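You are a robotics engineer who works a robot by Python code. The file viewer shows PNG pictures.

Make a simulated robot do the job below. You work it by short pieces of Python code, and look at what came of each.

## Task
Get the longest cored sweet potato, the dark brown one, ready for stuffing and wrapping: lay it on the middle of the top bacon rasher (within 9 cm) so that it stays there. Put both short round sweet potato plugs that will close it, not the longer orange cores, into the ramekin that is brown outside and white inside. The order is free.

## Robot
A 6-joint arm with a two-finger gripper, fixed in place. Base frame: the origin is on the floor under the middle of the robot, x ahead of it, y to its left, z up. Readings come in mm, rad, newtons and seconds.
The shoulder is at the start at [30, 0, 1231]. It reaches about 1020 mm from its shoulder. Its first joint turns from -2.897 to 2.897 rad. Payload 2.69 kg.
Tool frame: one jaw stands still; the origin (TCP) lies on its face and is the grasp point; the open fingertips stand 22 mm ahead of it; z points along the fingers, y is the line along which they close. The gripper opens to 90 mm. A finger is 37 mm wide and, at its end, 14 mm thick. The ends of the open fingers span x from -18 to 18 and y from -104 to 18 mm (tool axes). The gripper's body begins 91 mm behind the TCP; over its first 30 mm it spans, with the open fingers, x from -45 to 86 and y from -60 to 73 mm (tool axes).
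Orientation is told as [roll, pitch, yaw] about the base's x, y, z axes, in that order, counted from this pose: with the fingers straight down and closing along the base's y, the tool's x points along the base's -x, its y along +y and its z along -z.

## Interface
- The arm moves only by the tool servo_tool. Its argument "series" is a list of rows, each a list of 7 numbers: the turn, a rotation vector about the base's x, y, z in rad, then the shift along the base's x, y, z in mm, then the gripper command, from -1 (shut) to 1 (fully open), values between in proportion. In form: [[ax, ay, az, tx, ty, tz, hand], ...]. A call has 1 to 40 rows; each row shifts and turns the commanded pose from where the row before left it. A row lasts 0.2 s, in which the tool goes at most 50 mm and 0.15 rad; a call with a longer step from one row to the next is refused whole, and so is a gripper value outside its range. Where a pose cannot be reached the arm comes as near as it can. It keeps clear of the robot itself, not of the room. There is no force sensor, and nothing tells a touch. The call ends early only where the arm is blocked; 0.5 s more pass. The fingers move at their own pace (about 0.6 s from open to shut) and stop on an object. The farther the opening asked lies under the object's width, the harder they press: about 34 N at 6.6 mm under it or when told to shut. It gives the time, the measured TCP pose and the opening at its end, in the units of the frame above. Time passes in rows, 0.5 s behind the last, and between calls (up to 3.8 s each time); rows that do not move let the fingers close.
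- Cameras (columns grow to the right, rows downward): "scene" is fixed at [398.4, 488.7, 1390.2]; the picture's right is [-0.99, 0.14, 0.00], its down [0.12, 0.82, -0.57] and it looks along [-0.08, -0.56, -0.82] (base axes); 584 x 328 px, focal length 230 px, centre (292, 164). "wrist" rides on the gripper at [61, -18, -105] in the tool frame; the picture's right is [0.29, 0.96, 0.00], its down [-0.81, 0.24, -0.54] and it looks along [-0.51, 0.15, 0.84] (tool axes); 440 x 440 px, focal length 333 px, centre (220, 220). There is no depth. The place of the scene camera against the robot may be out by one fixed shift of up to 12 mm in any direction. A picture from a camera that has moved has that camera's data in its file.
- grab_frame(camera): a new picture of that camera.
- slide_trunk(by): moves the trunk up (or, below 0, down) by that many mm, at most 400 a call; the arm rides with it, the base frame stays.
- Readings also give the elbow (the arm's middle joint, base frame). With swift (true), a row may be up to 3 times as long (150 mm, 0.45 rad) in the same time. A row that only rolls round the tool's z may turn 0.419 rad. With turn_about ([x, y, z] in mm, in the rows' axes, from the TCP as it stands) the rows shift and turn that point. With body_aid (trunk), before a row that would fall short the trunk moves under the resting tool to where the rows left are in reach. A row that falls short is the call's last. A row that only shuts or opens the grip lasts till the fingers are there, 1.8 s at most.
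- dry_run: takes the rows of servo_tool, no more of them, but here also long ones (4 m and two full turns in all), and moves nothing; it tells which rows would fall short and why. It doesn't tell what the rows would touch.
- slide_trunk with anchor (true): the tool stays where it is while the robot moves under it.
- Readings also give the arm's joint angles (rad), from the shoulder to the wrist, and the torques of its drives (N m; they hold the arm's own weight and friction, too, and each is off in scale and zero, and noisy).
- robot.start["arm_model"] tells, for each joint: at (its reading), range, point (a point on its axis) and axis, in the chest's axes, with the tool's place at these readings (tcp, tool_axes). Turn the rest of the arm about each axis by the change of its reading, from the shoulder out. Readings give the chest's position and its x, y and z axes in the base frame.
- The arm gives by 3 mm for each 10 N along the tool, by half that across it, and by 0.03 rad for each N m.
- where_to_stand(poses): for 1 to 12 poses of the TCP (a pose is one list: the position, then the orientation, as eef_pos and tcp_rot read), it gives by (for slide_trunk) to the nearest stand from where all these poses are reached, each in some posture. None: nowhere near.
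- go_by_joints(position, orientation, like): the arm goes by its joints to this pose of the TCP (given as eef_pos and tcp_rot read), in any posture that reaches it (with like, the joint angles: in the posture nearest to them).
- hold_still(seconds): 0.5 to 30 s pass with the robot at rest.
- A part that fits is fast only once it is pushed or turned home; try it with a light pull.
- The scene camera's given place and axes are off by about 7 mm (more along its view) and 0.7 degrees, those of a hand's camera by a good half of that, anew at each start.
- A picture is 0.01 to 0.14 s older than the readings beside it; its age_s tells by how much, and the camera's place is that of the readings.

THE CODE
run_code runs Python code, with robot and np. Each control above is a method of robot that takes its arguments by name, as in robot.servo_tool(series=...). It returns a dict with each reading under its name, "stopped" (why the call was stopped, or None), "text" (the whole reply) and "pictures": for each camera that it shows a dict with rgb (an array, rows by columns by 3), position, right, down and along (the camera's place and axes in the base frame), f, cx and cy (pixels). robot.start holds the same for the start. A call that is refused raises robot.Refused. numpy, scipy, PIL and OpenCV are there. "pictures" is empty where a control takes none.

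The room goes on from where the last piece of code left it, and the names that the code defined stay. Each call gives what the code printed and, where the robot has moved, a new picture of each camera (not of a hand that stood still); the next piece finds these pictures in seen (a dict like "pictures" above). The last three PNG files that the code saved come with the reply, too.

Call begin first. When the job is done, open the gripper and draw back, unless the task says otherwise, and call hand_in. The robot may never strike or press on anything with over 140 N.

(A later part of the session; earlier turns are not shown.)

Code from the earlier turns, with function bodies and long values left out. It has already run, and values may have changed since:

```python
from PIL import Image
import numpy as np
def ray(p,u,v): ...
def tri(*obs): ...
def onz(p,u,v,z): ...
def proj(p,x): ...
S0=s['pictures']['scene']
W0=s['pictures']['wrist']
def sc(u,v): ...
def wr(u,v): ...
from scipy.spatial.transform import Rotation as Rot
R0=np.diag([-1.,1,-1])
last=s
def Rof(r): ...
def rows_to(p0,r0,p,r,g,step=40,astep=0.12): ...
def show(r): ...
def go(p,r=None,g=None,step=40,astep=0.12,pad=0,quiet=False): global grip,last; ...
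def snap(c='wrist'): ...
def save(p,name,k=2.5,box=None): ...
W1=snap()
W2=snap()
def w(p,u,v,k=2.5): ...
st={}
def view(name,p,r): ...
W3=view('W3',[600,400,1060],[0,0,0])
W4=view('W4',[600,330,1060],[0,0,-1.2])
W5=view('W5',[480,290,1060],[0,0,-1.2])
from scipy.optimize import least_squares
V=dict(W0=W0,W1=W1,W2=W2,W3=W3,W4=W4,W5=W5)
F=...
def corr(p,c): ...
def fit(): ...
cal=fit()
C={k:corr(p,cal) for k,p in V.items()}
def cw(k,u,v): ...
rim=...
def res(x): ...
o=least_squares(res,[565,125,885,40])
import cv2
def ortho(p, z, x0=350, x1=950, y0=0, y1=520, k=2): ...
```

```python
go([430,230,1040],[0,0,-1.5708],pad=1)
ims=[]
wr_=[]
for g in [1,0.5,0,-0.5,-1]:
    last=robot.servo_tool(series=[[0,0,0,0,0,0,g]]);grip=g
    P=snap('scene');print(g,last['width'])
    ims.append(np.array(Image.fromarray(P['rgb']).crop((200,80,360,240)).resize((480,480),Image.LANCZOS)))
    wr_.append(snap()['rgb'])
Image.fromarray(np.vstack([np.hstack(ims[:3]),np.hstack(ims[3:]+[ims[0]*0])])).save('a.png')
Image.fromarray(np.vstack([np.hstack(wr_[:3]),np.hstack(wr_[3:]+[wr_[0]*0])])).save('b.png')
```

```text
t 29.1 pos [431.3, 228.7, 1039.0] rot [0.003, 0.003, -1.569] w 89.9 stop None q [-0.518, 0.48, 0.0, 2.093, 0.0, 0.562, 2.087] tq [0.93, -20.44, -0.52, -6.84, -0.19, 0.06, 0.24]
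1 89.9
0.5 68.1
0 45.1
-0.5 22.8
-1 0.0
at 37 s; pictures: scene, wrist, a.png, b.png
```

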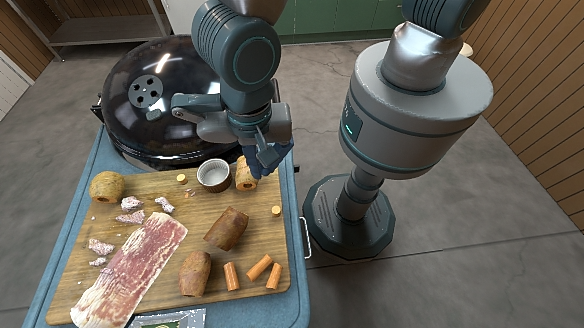

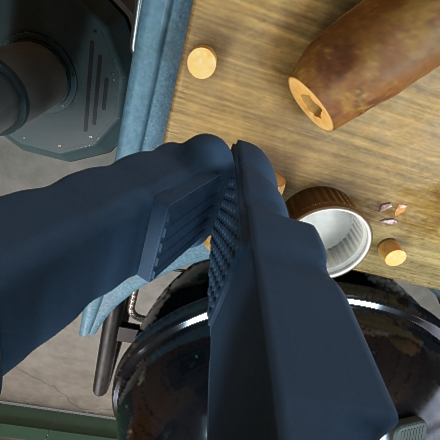

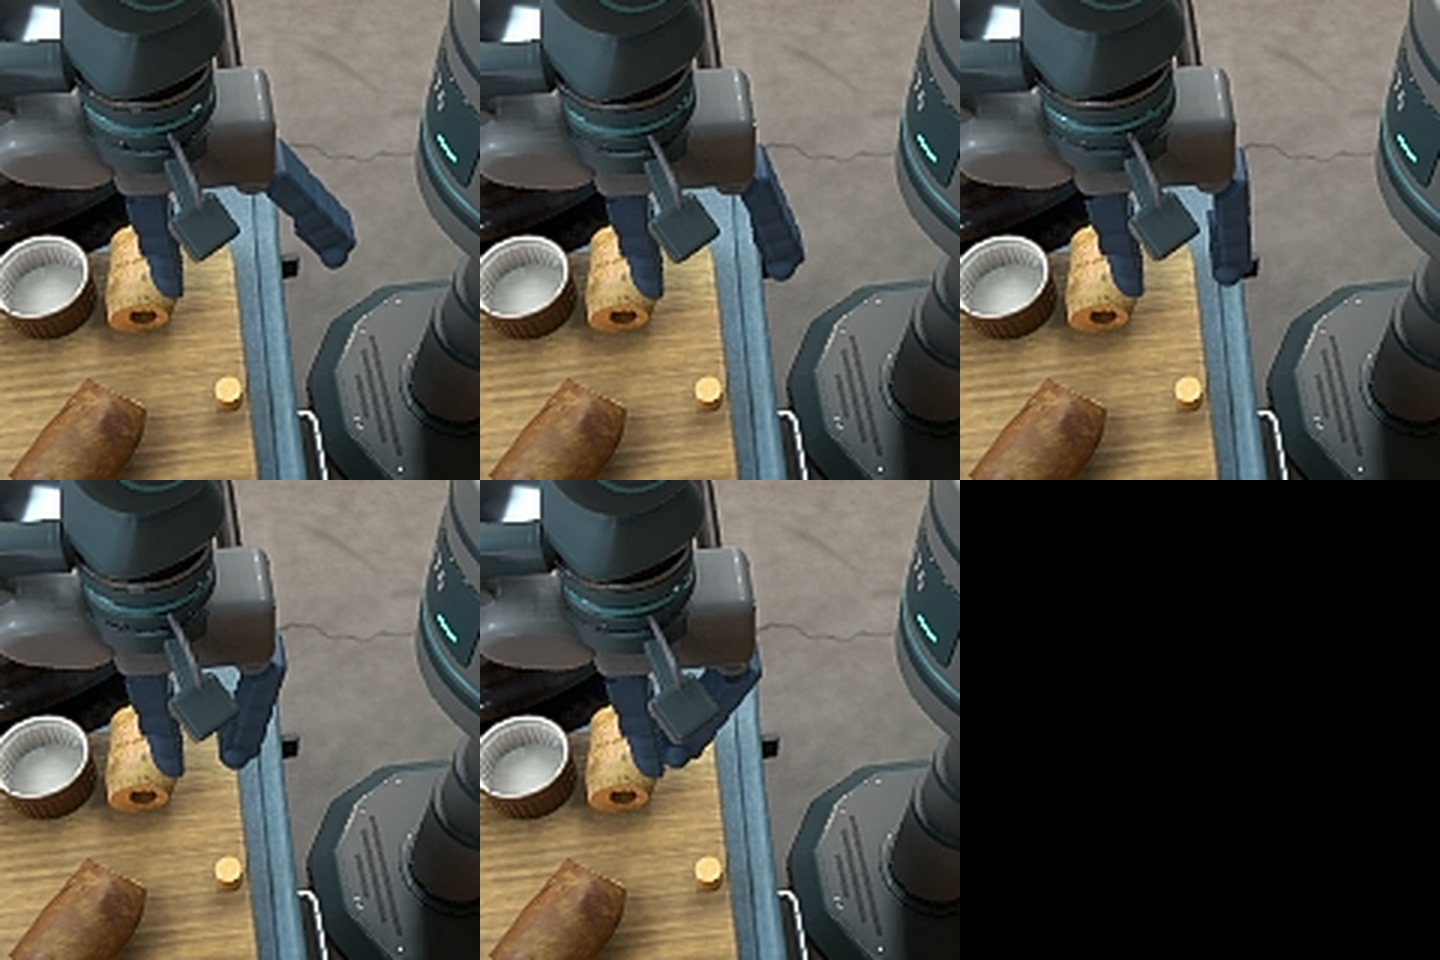

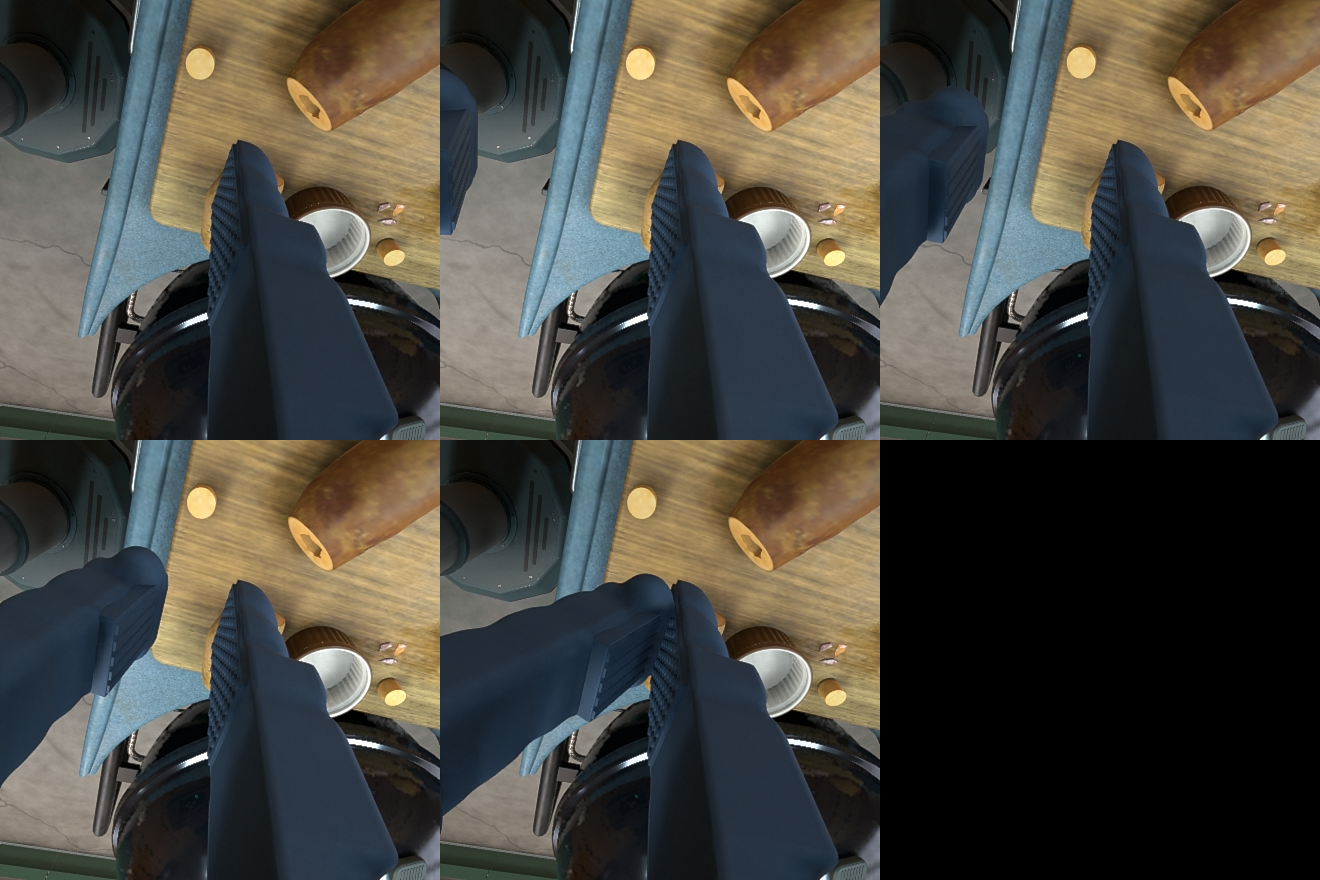

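```python
Rt=Rot.from_rotvec([0.8,0,0]).as_matrix()@Rof([0,0,-1.5708])
rt=Rot.from_matrix(Rt).as_euler('xyz');print(rt)
rows=rows_to(last['eef_pos'],last['tcp_rot'],[420,330,1170],rt,1)
print(robot.dry_run(series=[[float(x) for x in a] for a in rows])['text'])
```

```text
[-3.7820736e-06  8.0000000e-01 -1.5708016e+00]
every row is in reach
at 42 s; pictures: scene, wrist
```

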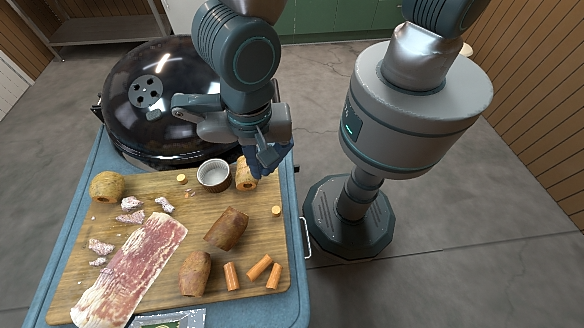

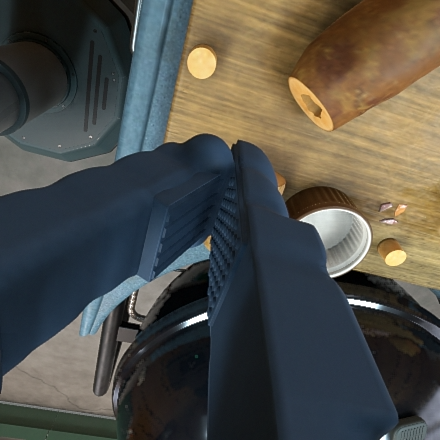

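```python
go([420,330,1170],rt,g=1,pad=2)
W6=snap();save(W6,'c.png')
def toolR(l):return Rof(l['tcp_rot'])@R0
def side(P,l,k=4):
    R=toolR(l);ys,zs=np.meshgrid(np.arange(40,-120,-1/k),np.arange(-110,40,1/k))
    X=np.array(l['eef_pos'])+ys[...,None]*R[:,1]+zs[...,None]*R[:,2]
    r=X-P['position'];d=r@P['along']
    u=P['cx']+P['f']*(r@P['right'])/d-.5;v=P['cy']+P['f']*(r@P['down'])/d-.5
    im=cv2.remap(np.ascontiguousarray(P['rgb']),u.astype('f4'),v.astype('f4'),cv2.INTER_CUBIC)
    im=np.clip(255*(im/255.)**0.7,0,255).astype('u1')
    for y in range(20,-120,-20):
        cv2.line(im,(int((40-y)*k),0),(int((40-y)*k),im.shape[0]),(0,255,255),1);cv2.putText(im,str(y),(int((40-y)*k)+2,12),0,.45,(255,255,0),1)
    for z in range(-100,40,20):
        cv2.line(im,(0,int((z+110)*k)),(im.shape[1],int((z+110)*k)),(0,255,255),1);cv2.putText(im,str(z),(2,int((z+110)*k)-2),0,.45,(255,255,0),1)
    return im
ims=[]
for g in [1,0.55,-0.5,-1]:
    last=robot.servo_tool(series=[[0,0,0,0,0,0,g]]);grip=g
    P=snap('scene');print(g,last['width']);ims.append(side(P,last))
Image.fromarray(np.vstack([np.hstack(ims[:2]),np.hstack(ims[2:])])).save('a.png')
```

```text
t 48.0 pos [420.4, 329.7, 1172.0] rot [0.006, 0.804, -1.564] w 89.7 stop None q [-0.386, 0.295, 0.0, 2.176, 1.257, 0.775, 0.955] tq [0.83, -16.88, -0.07, -7.66, 0.54, 0.74, 0.28]
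1 89.7
0.55 69.2
-0.5 22.8
-1 0.0
at 55 s; pictures: scene, wrist, c.png, a.png
```

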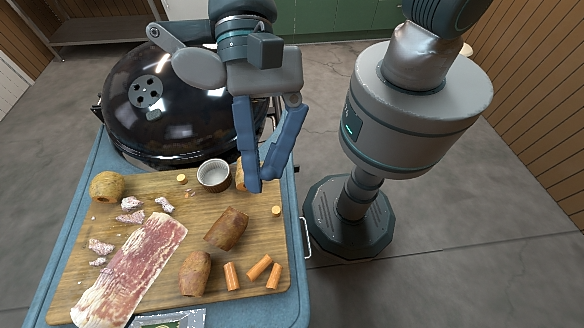

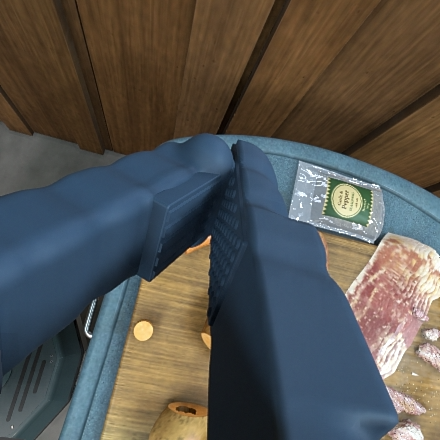

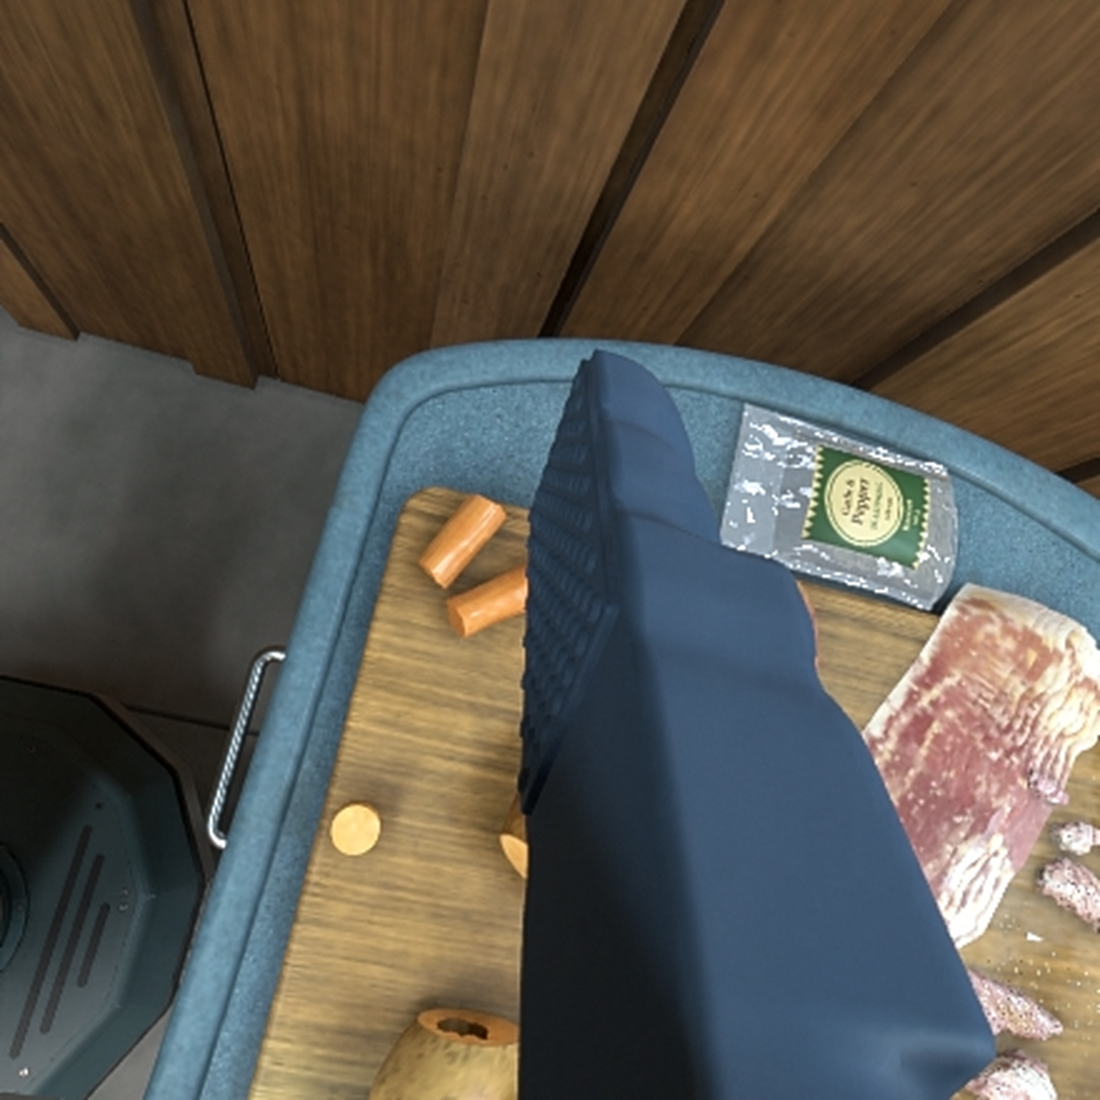

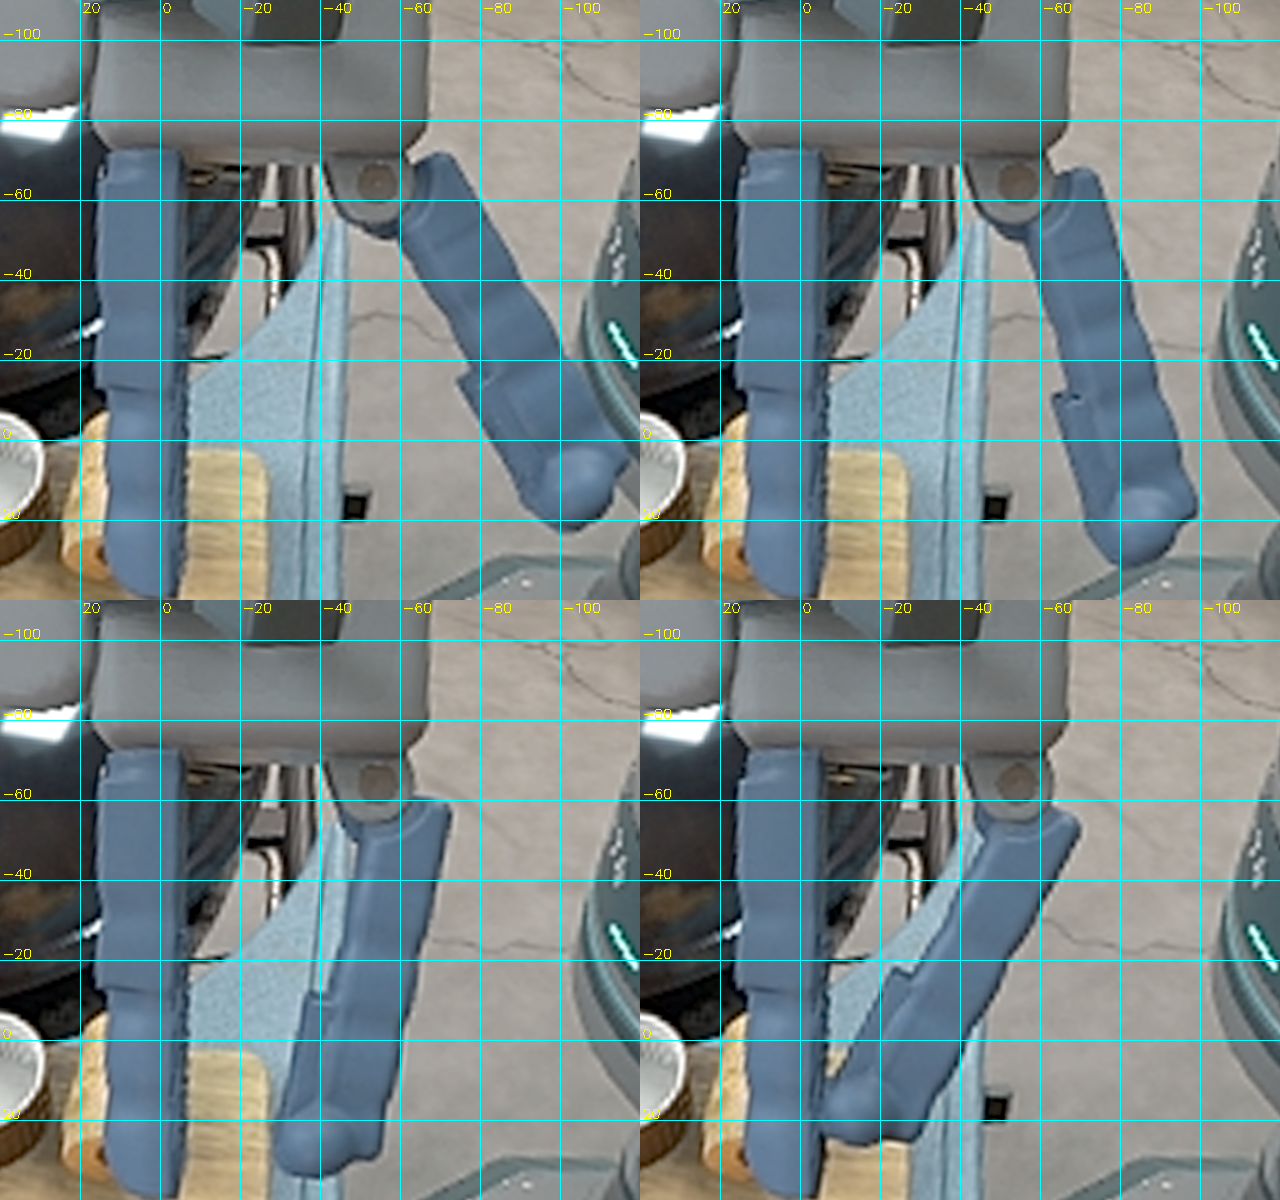

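```python
V['W6']=W6
F['plugA']['W6']=(354,829);F['c3']['W6']=(1034,936);F['holeL']['W6']=(462,1027)
F['pack2']=dict(W2=(1043,484),W3=(892,266),W6=(745,403))
cal=fit()
C={k:corr(p,cal) for k,p in V.items()}
psi=0.951
ydir=np.array([-np.sin(psi),np.cos(psi),0])
print(robot.where_to_stand(poses=[[498,303,867,0,0,psi],[700,360,872,0,0,psi],[745,375,872,0,0,psi-1.48],[410,257,862,0,0,0],[654,116,862,0,0,1.57],[678,116,862,0,0,-1.57]])['text'])
go([470,300,1100],[0,0,-0.6],g=1)
go([498,303,1000],[0,0,psi],g=1,pad=2)
W7=snap();save(W7,'a.png')
```

```text
rms0 2.9724111331713425 rms 0.6951791886407508 [-6.8000e-03  2.6000e-03 -8.0000e-04  2.0960e-01  4.3786e+00  3.2210e-01]
[0.00178553 0.00134322 0.00122011 0.67971081 0.92426987 0.74313814]
plugA [410.4 245.3 861.1] [0.5 0.4 1.8] [406.5 245.5 852. ]
plugB [665.9 116.2 860.8] [1.  0.9 1.6] [664.5 111.3 851.1]
bc [634.1 264.3 842.8] [0.6 0.5 1.4] [631.4 262.8 834.5]
c1 [880.9 201.  841.4] [2.6 1.  2.1] [880.9 197.5 832.5]
c2 [859.  354.3 840.4] [2.3 0.6 2.2] [861.4 352.7 829. ]
c3 [802.1 254.9 842. ] [1.8 0.6 1.9] [801.2 253.8 834.4]
holeL [479.6 171.6 872.8] [0.5 0.5 1.3] [475.6 171.6 866.5]
pack [580.1 437.3 830.5] [0.7 0.7 2.3] [575.1 436.9 827.4]
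onion [634.1 162.4 841.1] [0.9 0.8 1.8] [632.  159.  831.1]
holeD [502.8 242.4 873.4] [0.7 0.5 1.7] [497.2 239.5 870.3]
pack2 [582.9 533.7 831.2] [0.8 1.7 3. ] [579.2 536.6 825.7]
by: None
t 61.8 pos [471.9, 299.8, 1097.8] rot [0.002, 0.008, -0.595] w 89.6 stop None q [-0.593, 0.504, 0.0, 1.824, 0.01, 0.812, 1.182] tq [0.53, -22.58, 0.01, -8.62, -0.2, -0.05, 0.3]
t 65.4 pos [496.5, 302.0, 1001.8] rot [-0.001, -0.003, 0.951] w 89.6 stop None q [-0.574, 0.703, 0.0, 1.785, 0.002, 0.648, -0.375] tq [0.46, -24.32, -0.14, -7.95, -0.18, -0.12, 0.23]
at 66 s; pictures: scene, wrist, a.png
```

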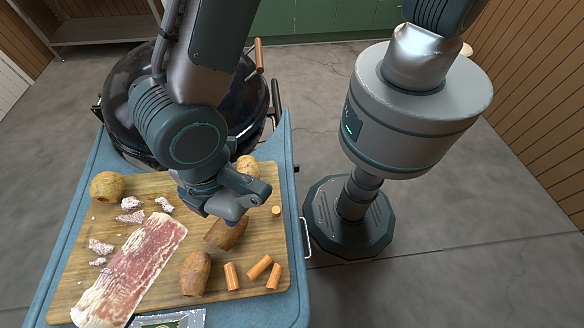

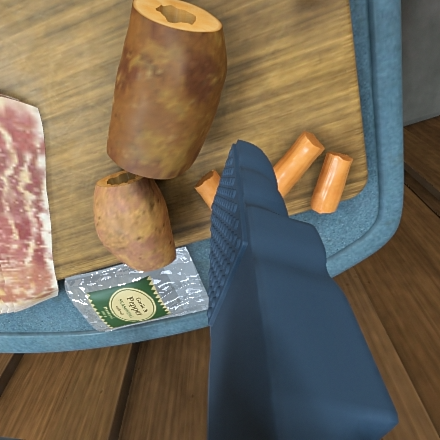

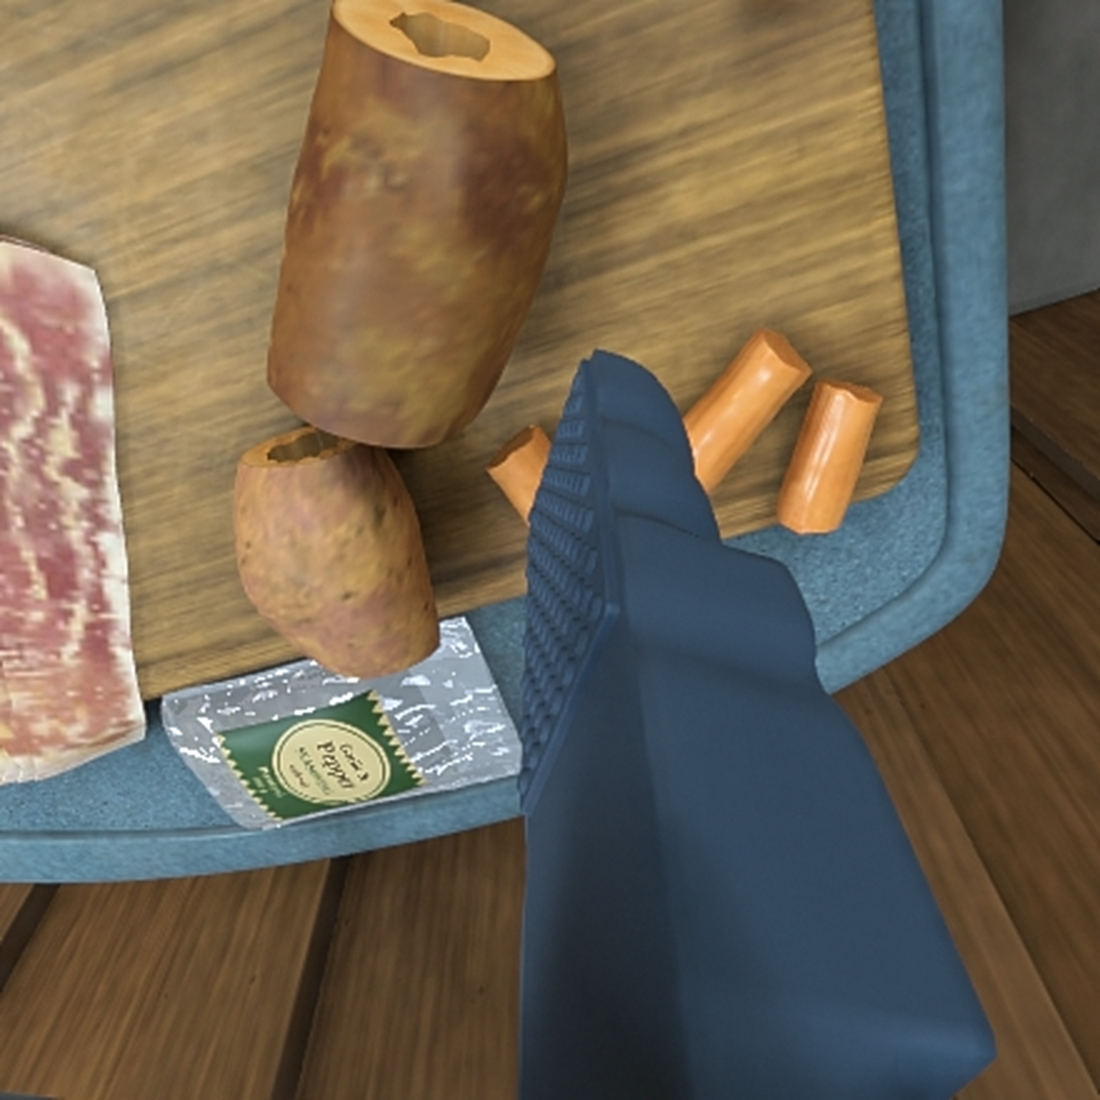

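```python
for p in [[498,303,867,0,0,psi],[700,360,872,0,0,psi],[712,308,872,0,0,2.62],[720,312,872,0,0,2.62],[712,308,950,0,0,2.62],[410,257,862,0,0,0],[654,116,862,0,0,1.57],[678,116,862,0,0,-1.57]]:
    print(p,robot.where_to_stand(poses=[p])['text'])
V['W7']=W7
F['holeD']['W7']=(441,35);F['bc']['W7']=(95,269);F['pack']['W7']=(464,616)
cal=fit();C={k:corr(p,cal) for k,p in V.items()}
xdir=np.array([np.cos(psi),np.sin(psi),0])
ctr=np.array([529,281,0])
for k,pts in dict(W7=[(332,10),(305,140),(283,250),(268,375),(556,65),(567,180),(548,260),(515,360),(465,430)],W4=[(126,186),(180,122),(240,97),(290,83),(387,72),(205,335),(330,306),(459,271)],W5=[(490,303),(560,248),(640,222),(750,213),(543,441),(802,382)],W2=[(520,31),(580,72),(620,130),(700,270),(399,165),(480,280),(568,390)]).items():
    print(k,[tuple(int(round(float((onz(*cw(k,*uv),873)-ctr)@a))) for a in (xdir,ydir)) for uv in pts])
```

```text
[498, 303, 867, 0, 0, 0.951] by: 0.0
[700, 360, 872, 0, 0, 0.951] by: None
[712, 308, 872, 0, 0, 2.62] by: None
[720, 312, 872, 0, 0, 2.62] by: None
[712, 308, 950, 0, 0, 2.62] by: None
[410, 257, 862, 0, 0, 0] by: 0.0
[654, 116, 862, 0, 0, 1.57] by: -100.0
[678, 116, 862, 0, 0, -1.57] by: -100.0
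rms0 3.217468004450638 rms 0.7343399446561595 [-6.0000e-03  3.3000e-03 -8.0000e-04 -5.0420e-01  4.8477e+00 -2.3920e-01]
[0.00165412 0.00126856 0.00119204 0.59237232 0.84739402 0.70313894]
plugA [410.  245.  862.3] [0.4 0.4 1.7] [406.5 245.5 852. ]
plugB [665.7 115.9 861.3] [1.  0.9 1.6] [664.5 111.3 851.1]
bc [633.7 264.  843. ] [0.5 0.4 1.3] [632.4 262.1 833.4]
c1 [881.1 200.7 841.6] [2.6 1.  2.1] [880.9 197.5 832.5]
c2 [859.2 354.  840.5] [2.3 0.6 2.2] [861.4 352.7 829. ]
c3 [802.1 254.6 842.3] [1.8 0.6 1.9] [801.2 253.8 834.4]
holeL [479.3 171.4 873.6] [0.4 0.5 1.2] [475.6 171.6 866.5]
pack [580.2 437.5 829.3] [0.6 0.7 1.8] [577.9 438.2 820. ]
onion [633.9 162.1 841.7] [0.9 0.8 1.7] [632.  159.  831.1]
holeD [502.8 241.8 873.7] [0.5 0.4 1.6] [499.6 238.5 866.6]
pack2 [582.8 533.5 831.5] [0.8 1.7 2.9] [579.2 536.6 825.7]
W7 [(-45, -28), (-15, -30), (14, -32), (52, -32), (-49, 27), (-25, 37), (-4, 38), (26, 37), (52, 29)]
W4 [(-49, 25), (-22, 36), (-1, 37), (16, 36), (46, 30), (-49, -28), (-1, -31), (47, -33)]
W5 [(-48, 27), (-19, 39), (9, 39), (45, 32), (-45, -29), (55, -33)]
W2 [(-49, 26), (-29, 34), (-8, 34), (45, 31), (-44, -29), (0, -32), (51, -33)]
at 72 s; pictures: scene, wrist
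```

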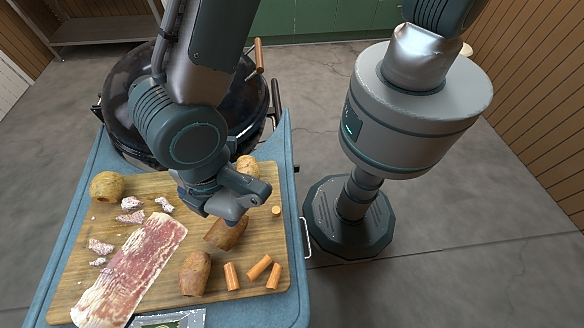

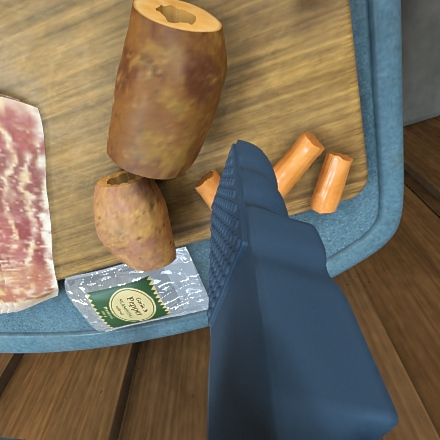

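```python
def dry(p,r,l=None):
    l=l or last
    dp=np.array(p,float)-l['eef_pos'];rv=Rot.from_matrix(Rof(r)@Rof(l['tcp_rot']).T).as_rotvec()
    return robot.dry_run(series=[[float(x) for x in list(rv)+list(dp)+[1]]])['text']
print(dry([712,308,875],[0,0,2.62]))
print(dry([700,360,875],[0,0,psi]))
bc_=np.array([730,337,0])
for yaw in [2.62,2.2,0.951,0.45,0,-0.52]:
  for roll,pitch in [(0,0),(0,-0.25),(0,-0.4),(0,0.3),(-0.15,0),(-0.15,0.3)]:
    yd=np.array([-np.sin(yaw),np.cos(yaw),0]);p=bc_+35*yd;p[2]=874
    R=Rof([roll,pitch,yaw])@R0
    wrist=p-238*R[:,2]
    d=np.hypot(wrist[0]-31,wrist[1])
    if d<760: print(yaw,roll,pitch,round(d),robot.where_to_stand(poses=[[float(a) for a in list(p)+[roll,pitch,yaw]]])['text'])
```

```text
every row is in reach
every row is in reach
2.62 0 0 747 by: None
2.62 0 0.3 708 by: -100.0
2.62 -0.15 0 719 by: -100.0
2.62 -0.15 0.3 679 by: -100.0
2.2 0 0 742 by: -100.0
2.2 0 -0.25 755 by: None
2.2 0 0.3 732 by: -100.0
2.2 -0.15 0 707 by: -100.0
2.2 -0.15 0.3 696 by: -100.0
0.951 0 0 760 by: None
0.951 0 -0.25 708 by: -100.0
0.951 0 -0.4 678 by: -100.0
0.951 -0.15 0 745 by: -100.0
0.45 0 -0.25 718 by: -100.0
0.45 0 -0.4 684 by: -100.0
0 0 -0.25 740 by: -100.0
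0 0 -0.4 711 by: -100.0
-0.52 0 -0.4 759 by: None
at 81 s; pictures: scene, wrist
```

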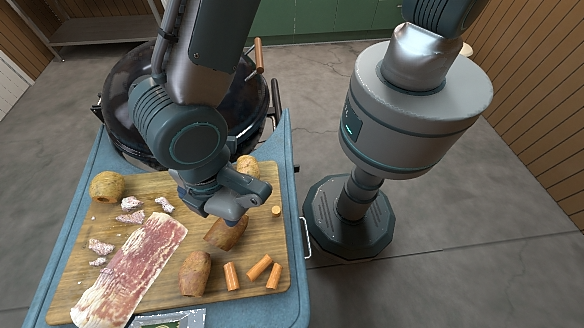

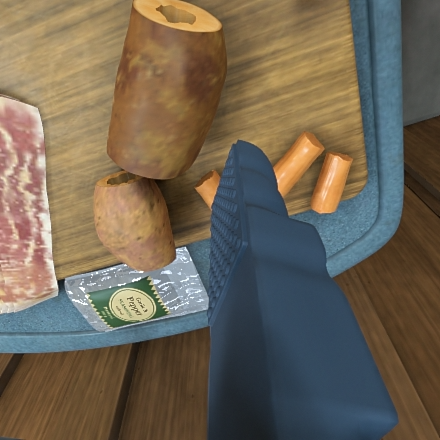

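```python
last=robot.slide_trunk(by=-100,anchor=True);show(last)
def goto(p,r,g=None,step=40,astep=0.12,tol=0.8,n=2):
    go(p,r,g,step,astep,pad=2,quiet=True)
    for i in range(n):
        e=np.array(p)-last['eef_pos'];ea=Rot.from_matrix(Rof(r)@Rof(last['tcp_rot']).T).magnitude()
        if last['stopped'] or (np.linalg.norm(e)<tol and ea<0.008):break
        go(p,r,g,pad=1,quiet=True)
    show(last)
G=ctr+40*ydir+2*xdir
goto([G[0],G[1],930],[0,0,psi],g=1)
W8=snap();save(W8,'a.png');V['W8']=W8;C['W8']=corr(W8,cal)
```

```text
t 87.5 pos [496.3, 302.3, 1002.1] rot [-0.001, -0.003, 0.951] w 89.6 stop None q [-0.576, 0.543, 0.0, 1.744, 0.002, 0.848, -0.375] tq [0.72, -22.93, -0.15, -8.84, -0.18, -0.19, 0.2]
t 90.3 pos [496.3, 306.3, 929.6] rot [-0.001, -0.001, 0.951] w 89.6 stop None q [-0.581, 0.66, 0.0, 1.77, 0.0, 0.705, -0.368] tq [0.95, -24.63, 0.01, -8.27, -0.14, -0.16, 0.2]
at 91 s; pictures: scene, wrist, a.png
```

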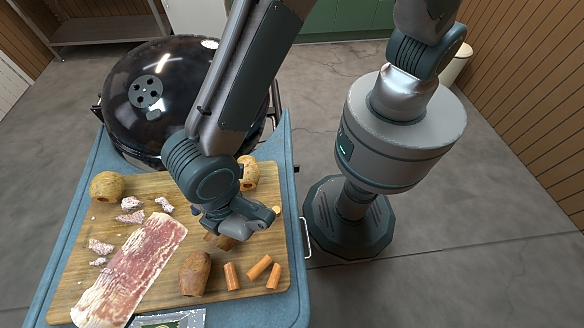

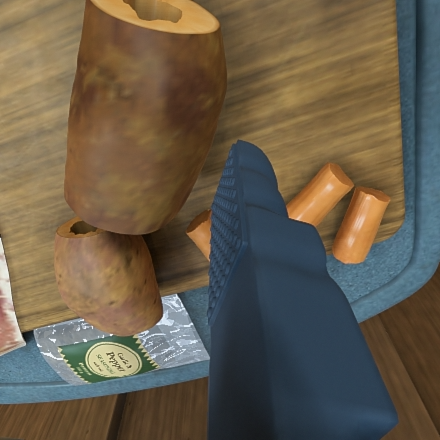

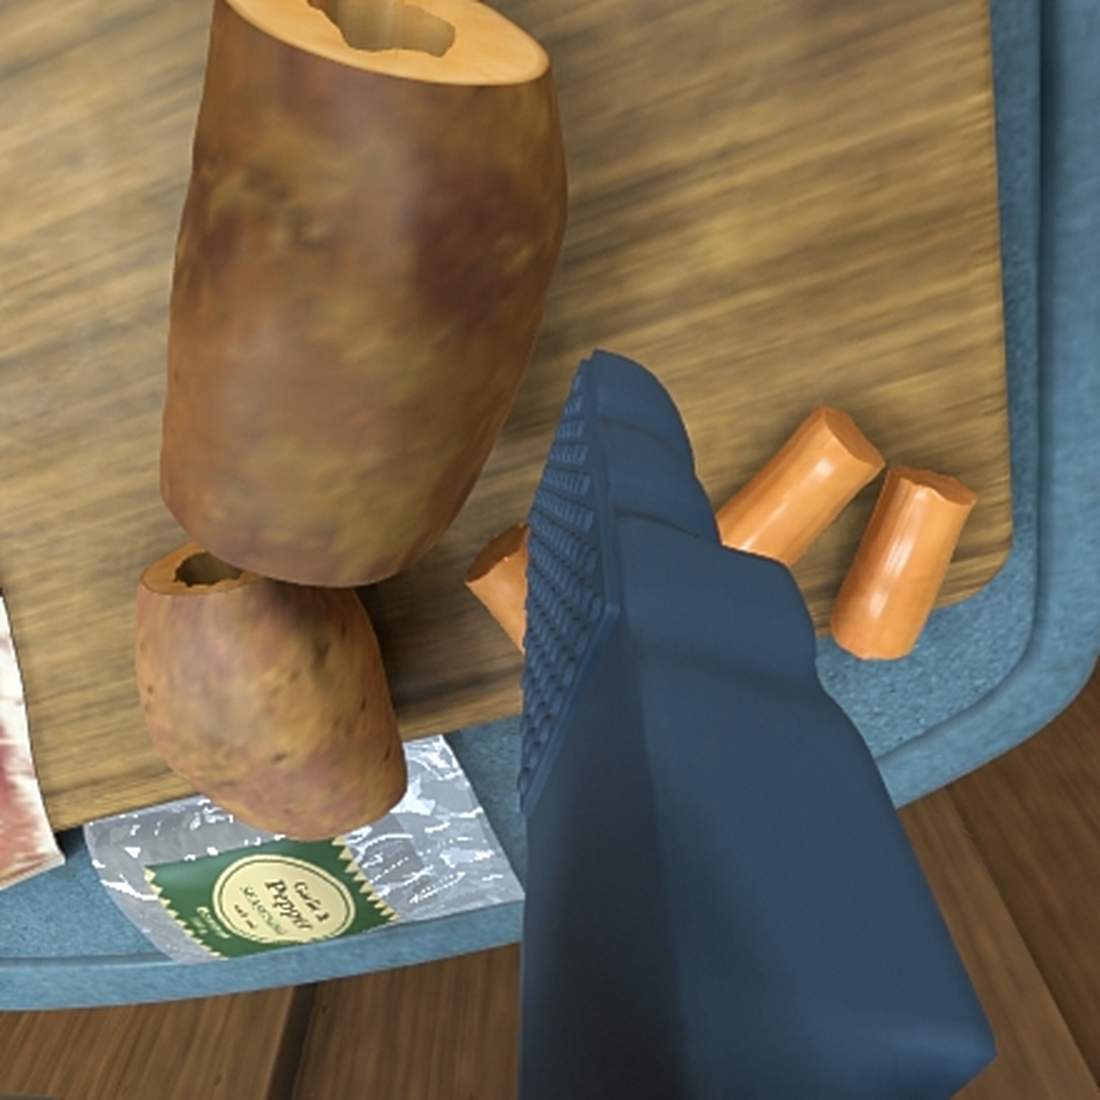

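```python
def intool(l,X):return (toolR(l).T@(np.array(X)-l['eef_pos'])).round(1)
for uv in [(590,358),(600,350),(530,515),(612,605),(523,810)]:
    o,d=ray(*cw('W8',*uv));R=toolR(last);o=R.T@(o-last['eef_pos']);d=R.T@d
    print(uv,'at z=22',(o+d*(22-o[2])/d[2]).round(1),'at y=0',(o+d*(0-o[1])/d[1]).round(1))
for uv in [(552,70),(567,190),(548,300),(520,380),(480,470),(440,540),(213,20),(187,200),(168,330),(161,480)]:
    print(uv,intool(last,onz(*cw('W8',*uv),875)))
```

```text
(590, 358) at z=22 [15.3  2.8 22. ] at y=0 [21.4  0.   3.7]
(600, 350) at z=22 [17.  4. 22.] at y=0 [24.8  0.  -2.2]
(530, 515) at z=22 [-15.7   1.7  22. ] at y=0 [-9.1  0.  10.4]
(612, 605) at z=22 [-30.6  22.5  22. ] at y=0 [ 19.8   0.  -51.5]
(523, 810) at z=22 [-92.5  22.1  22. ] at y=0 [ -7.7   0.  -50.9]
(552, 70) [ 50.5 -14.1  54.6]
(567, 190) [33.3 -6.1 54.6]
(548, 300) [13.3 -3.6 54.6]
(520, 380) [-4.1 -4.4 54.6]
(480, 470) [-26.5  -7.2  54.6]
(440, 540) [-46.7 -11.6  54.7]
(213, 20) [ 41.3 -69.5  54.6]
(187, 200) [ 11.6 -71.9  54.7]
(168, 330) [-14.2 -73.9  54.7]
(161, 480) [-49.2 -73.8  54.7]
at 91 s; pictures: none, as the robot has not moved
```

```python
G=np.array(last['eef_pos'])-2.2*ydir
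goto([G[0],G[1],869],[0,0,psi],g=1,step=15)
W9=snap();save(W9,'a.png')
```

```text
t 98.0 pos [498.3, 304.9, 868.9] rot [-0.001, 0.001, 0.951] w 89.6 stop None q [-0.578, 0.766, 0.0, 1.772, -0.002, 0.602, -0.37] tq [0.5, -26.32, -0.16, -6.61, -0.1, -0.17, 0.19]
at 99 s; pictures: scene, wrist, a.png
```

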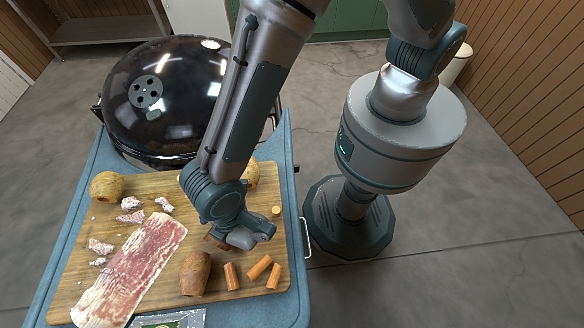

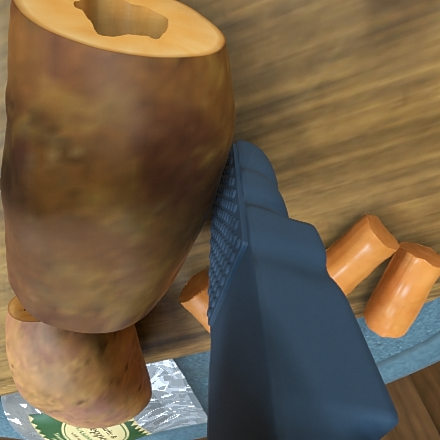

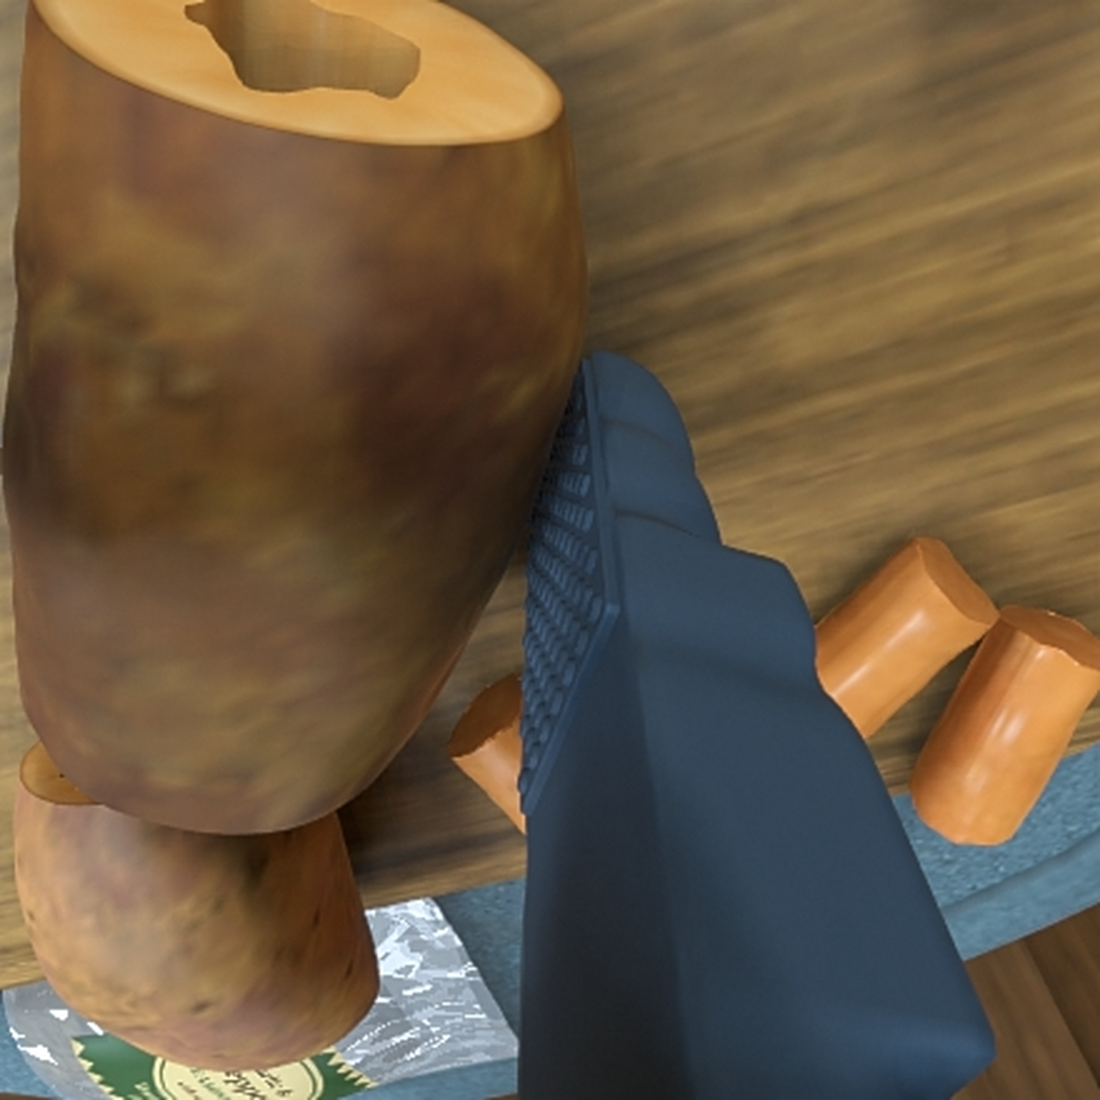

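```python
def hand(gs):
    global last,grip
    last=robot.servo_tool(series=[[0,0,0,0,0,0,float(g)] for g in gs]);grip=float(gs[-1]);show(last)
hand([0.85,0.72,0.62,0.54,0.46,0.38,0.3,0.22,0.22])
Pa=snap();Gp=dict(last)
p=np.array(last['eef_pos'])
go(p+[0,0,25],[0,0,psi],step=8,pad=2)
Pb=snap()
Image.fromarray(np.hstack([W9['rgb'],Pa['rgb'],Pb['rgb']])).save('a.png')
```

```text
t 105.2 pos [498.9, 303.9, 871.5] rot [-0.003, -0.001, 0.95] w 71.2 stop None q [-0.579, 0.764, 0.0, 1.772, -0.007, 0.599, -0.365] tq [0.02, -24.08, -0.04, -5.52, 0.17, 0.05, 0.25]
t 107.1 pos [496.9, 304.6, 894.2] rot [0.003, -0.002, 0.951] w 71.2 stop None q [-0.578, 0.719, 0.0, 1.777, 0.007, 0.644, -0.379] tq [1.07, -27.34, 0.38, -8.84, -0.13, -0.09, 0.19]
at 108 s; pictures: scene, wrist, a.png
```

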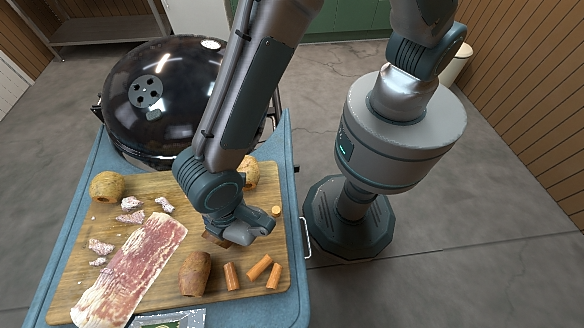

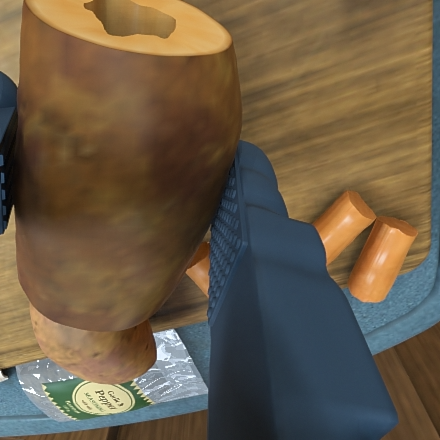

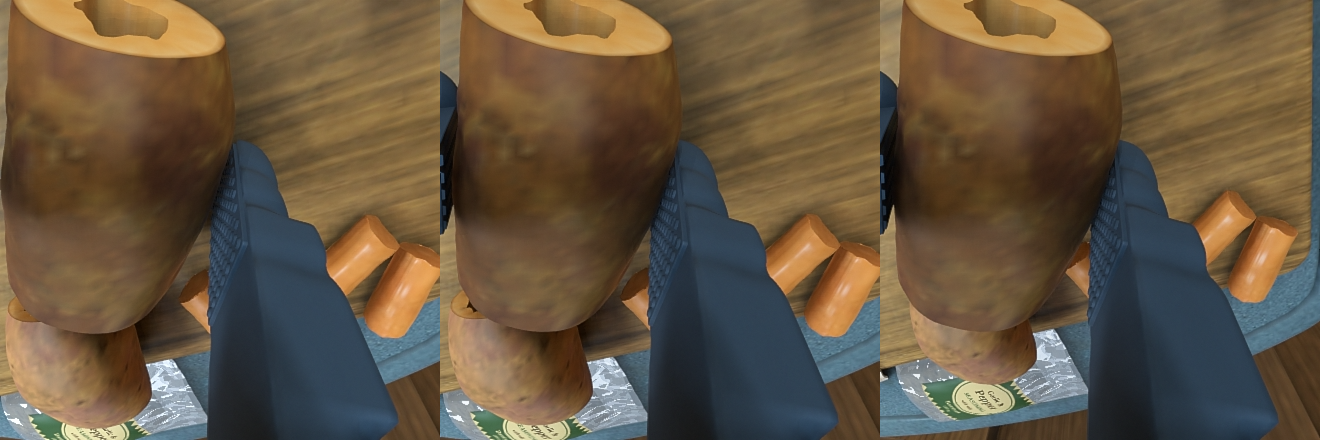

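```python
go([497,305,975],[0,0,psi],step=20,pad=1)
yaw=2.62;yd=np.array([-np.sin(yaw),np.cos(yaw),0])
T=np.array([728,335,0])+35*yd;print(T)
print(dry([T[0],T[1],960],[0,0,yaw]),dry([T[0],T[1],872],[0,0,yaw]))
go([620,300,975],[0,0,yaw],step=25,astep=0.1,pad=1)
goto([T[0],T[1],925],[0,0,yaw],step=15)
W10=snap();save(W10,'a.png');print(last['text'])
```

```text
t 113.5 pos [497.5, 306.2, 977.1] rot [0.003, 0.0, 0.951] w 71.2 stop None q [-0.578, 0.588, 0.0, 1.751, 0.005, 0.801, -0.377] tq [0.99, -25.76, -0.06, -9.87, -0.12, -0.1, 0.2]
[710.56084252 304.65406475   0.        ]
every row is in reach every row is in reach
t 118.1 pos [619.7, 299.5, 974.8] rot [0.0, 0.001, 2.624] w 71.2 stop None q [-0.469, 0.805, 0.0, 1.335, -0.002, 0.997, -2.152] tq [0.64, -30.4, -0.03, -10.8, -0.06, 0.01, 0.22]
t 122.2 pos [712.5, 304.4, 927.1] rot [0.004, -0.006, 2.614] w 71.2 stop None q [-0.419, 1.117, 0.0, 0.843, 0.003, 1.185, -2.197] tq [0.99, -36.03, 0.07, -11.23, -0.11, -0.19, 0.22]
time: 122.2
eef_pos: [712.5, 304.4, 927.1]
tcp_rot: [0.004, -0.006, 2.614]
width: 71.2
joint angles: [-0.419, 1.117, 0.0, 0.843, 0.003, 1.185, -2.197]
joint torques: [0.99, -36.03, 0.07, -11.23, -0.11, -0.19, 0.22]
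elbow: [378.1, 156.5, 1276.7]
joints allow a turn about the tool's z of: [5.061, -0.698]
trunk travel left (down, up): [-200.0, 340.0]
chest position: [4.6, 3.1, 1129.8]
chest axes: [[1.0, 0.0, -0.0043], [0.0, 1.0, -0.0017], [0.0043, 0.0017, 1.0]]
at 123 s; pictures: scene, wrist, a.png
```

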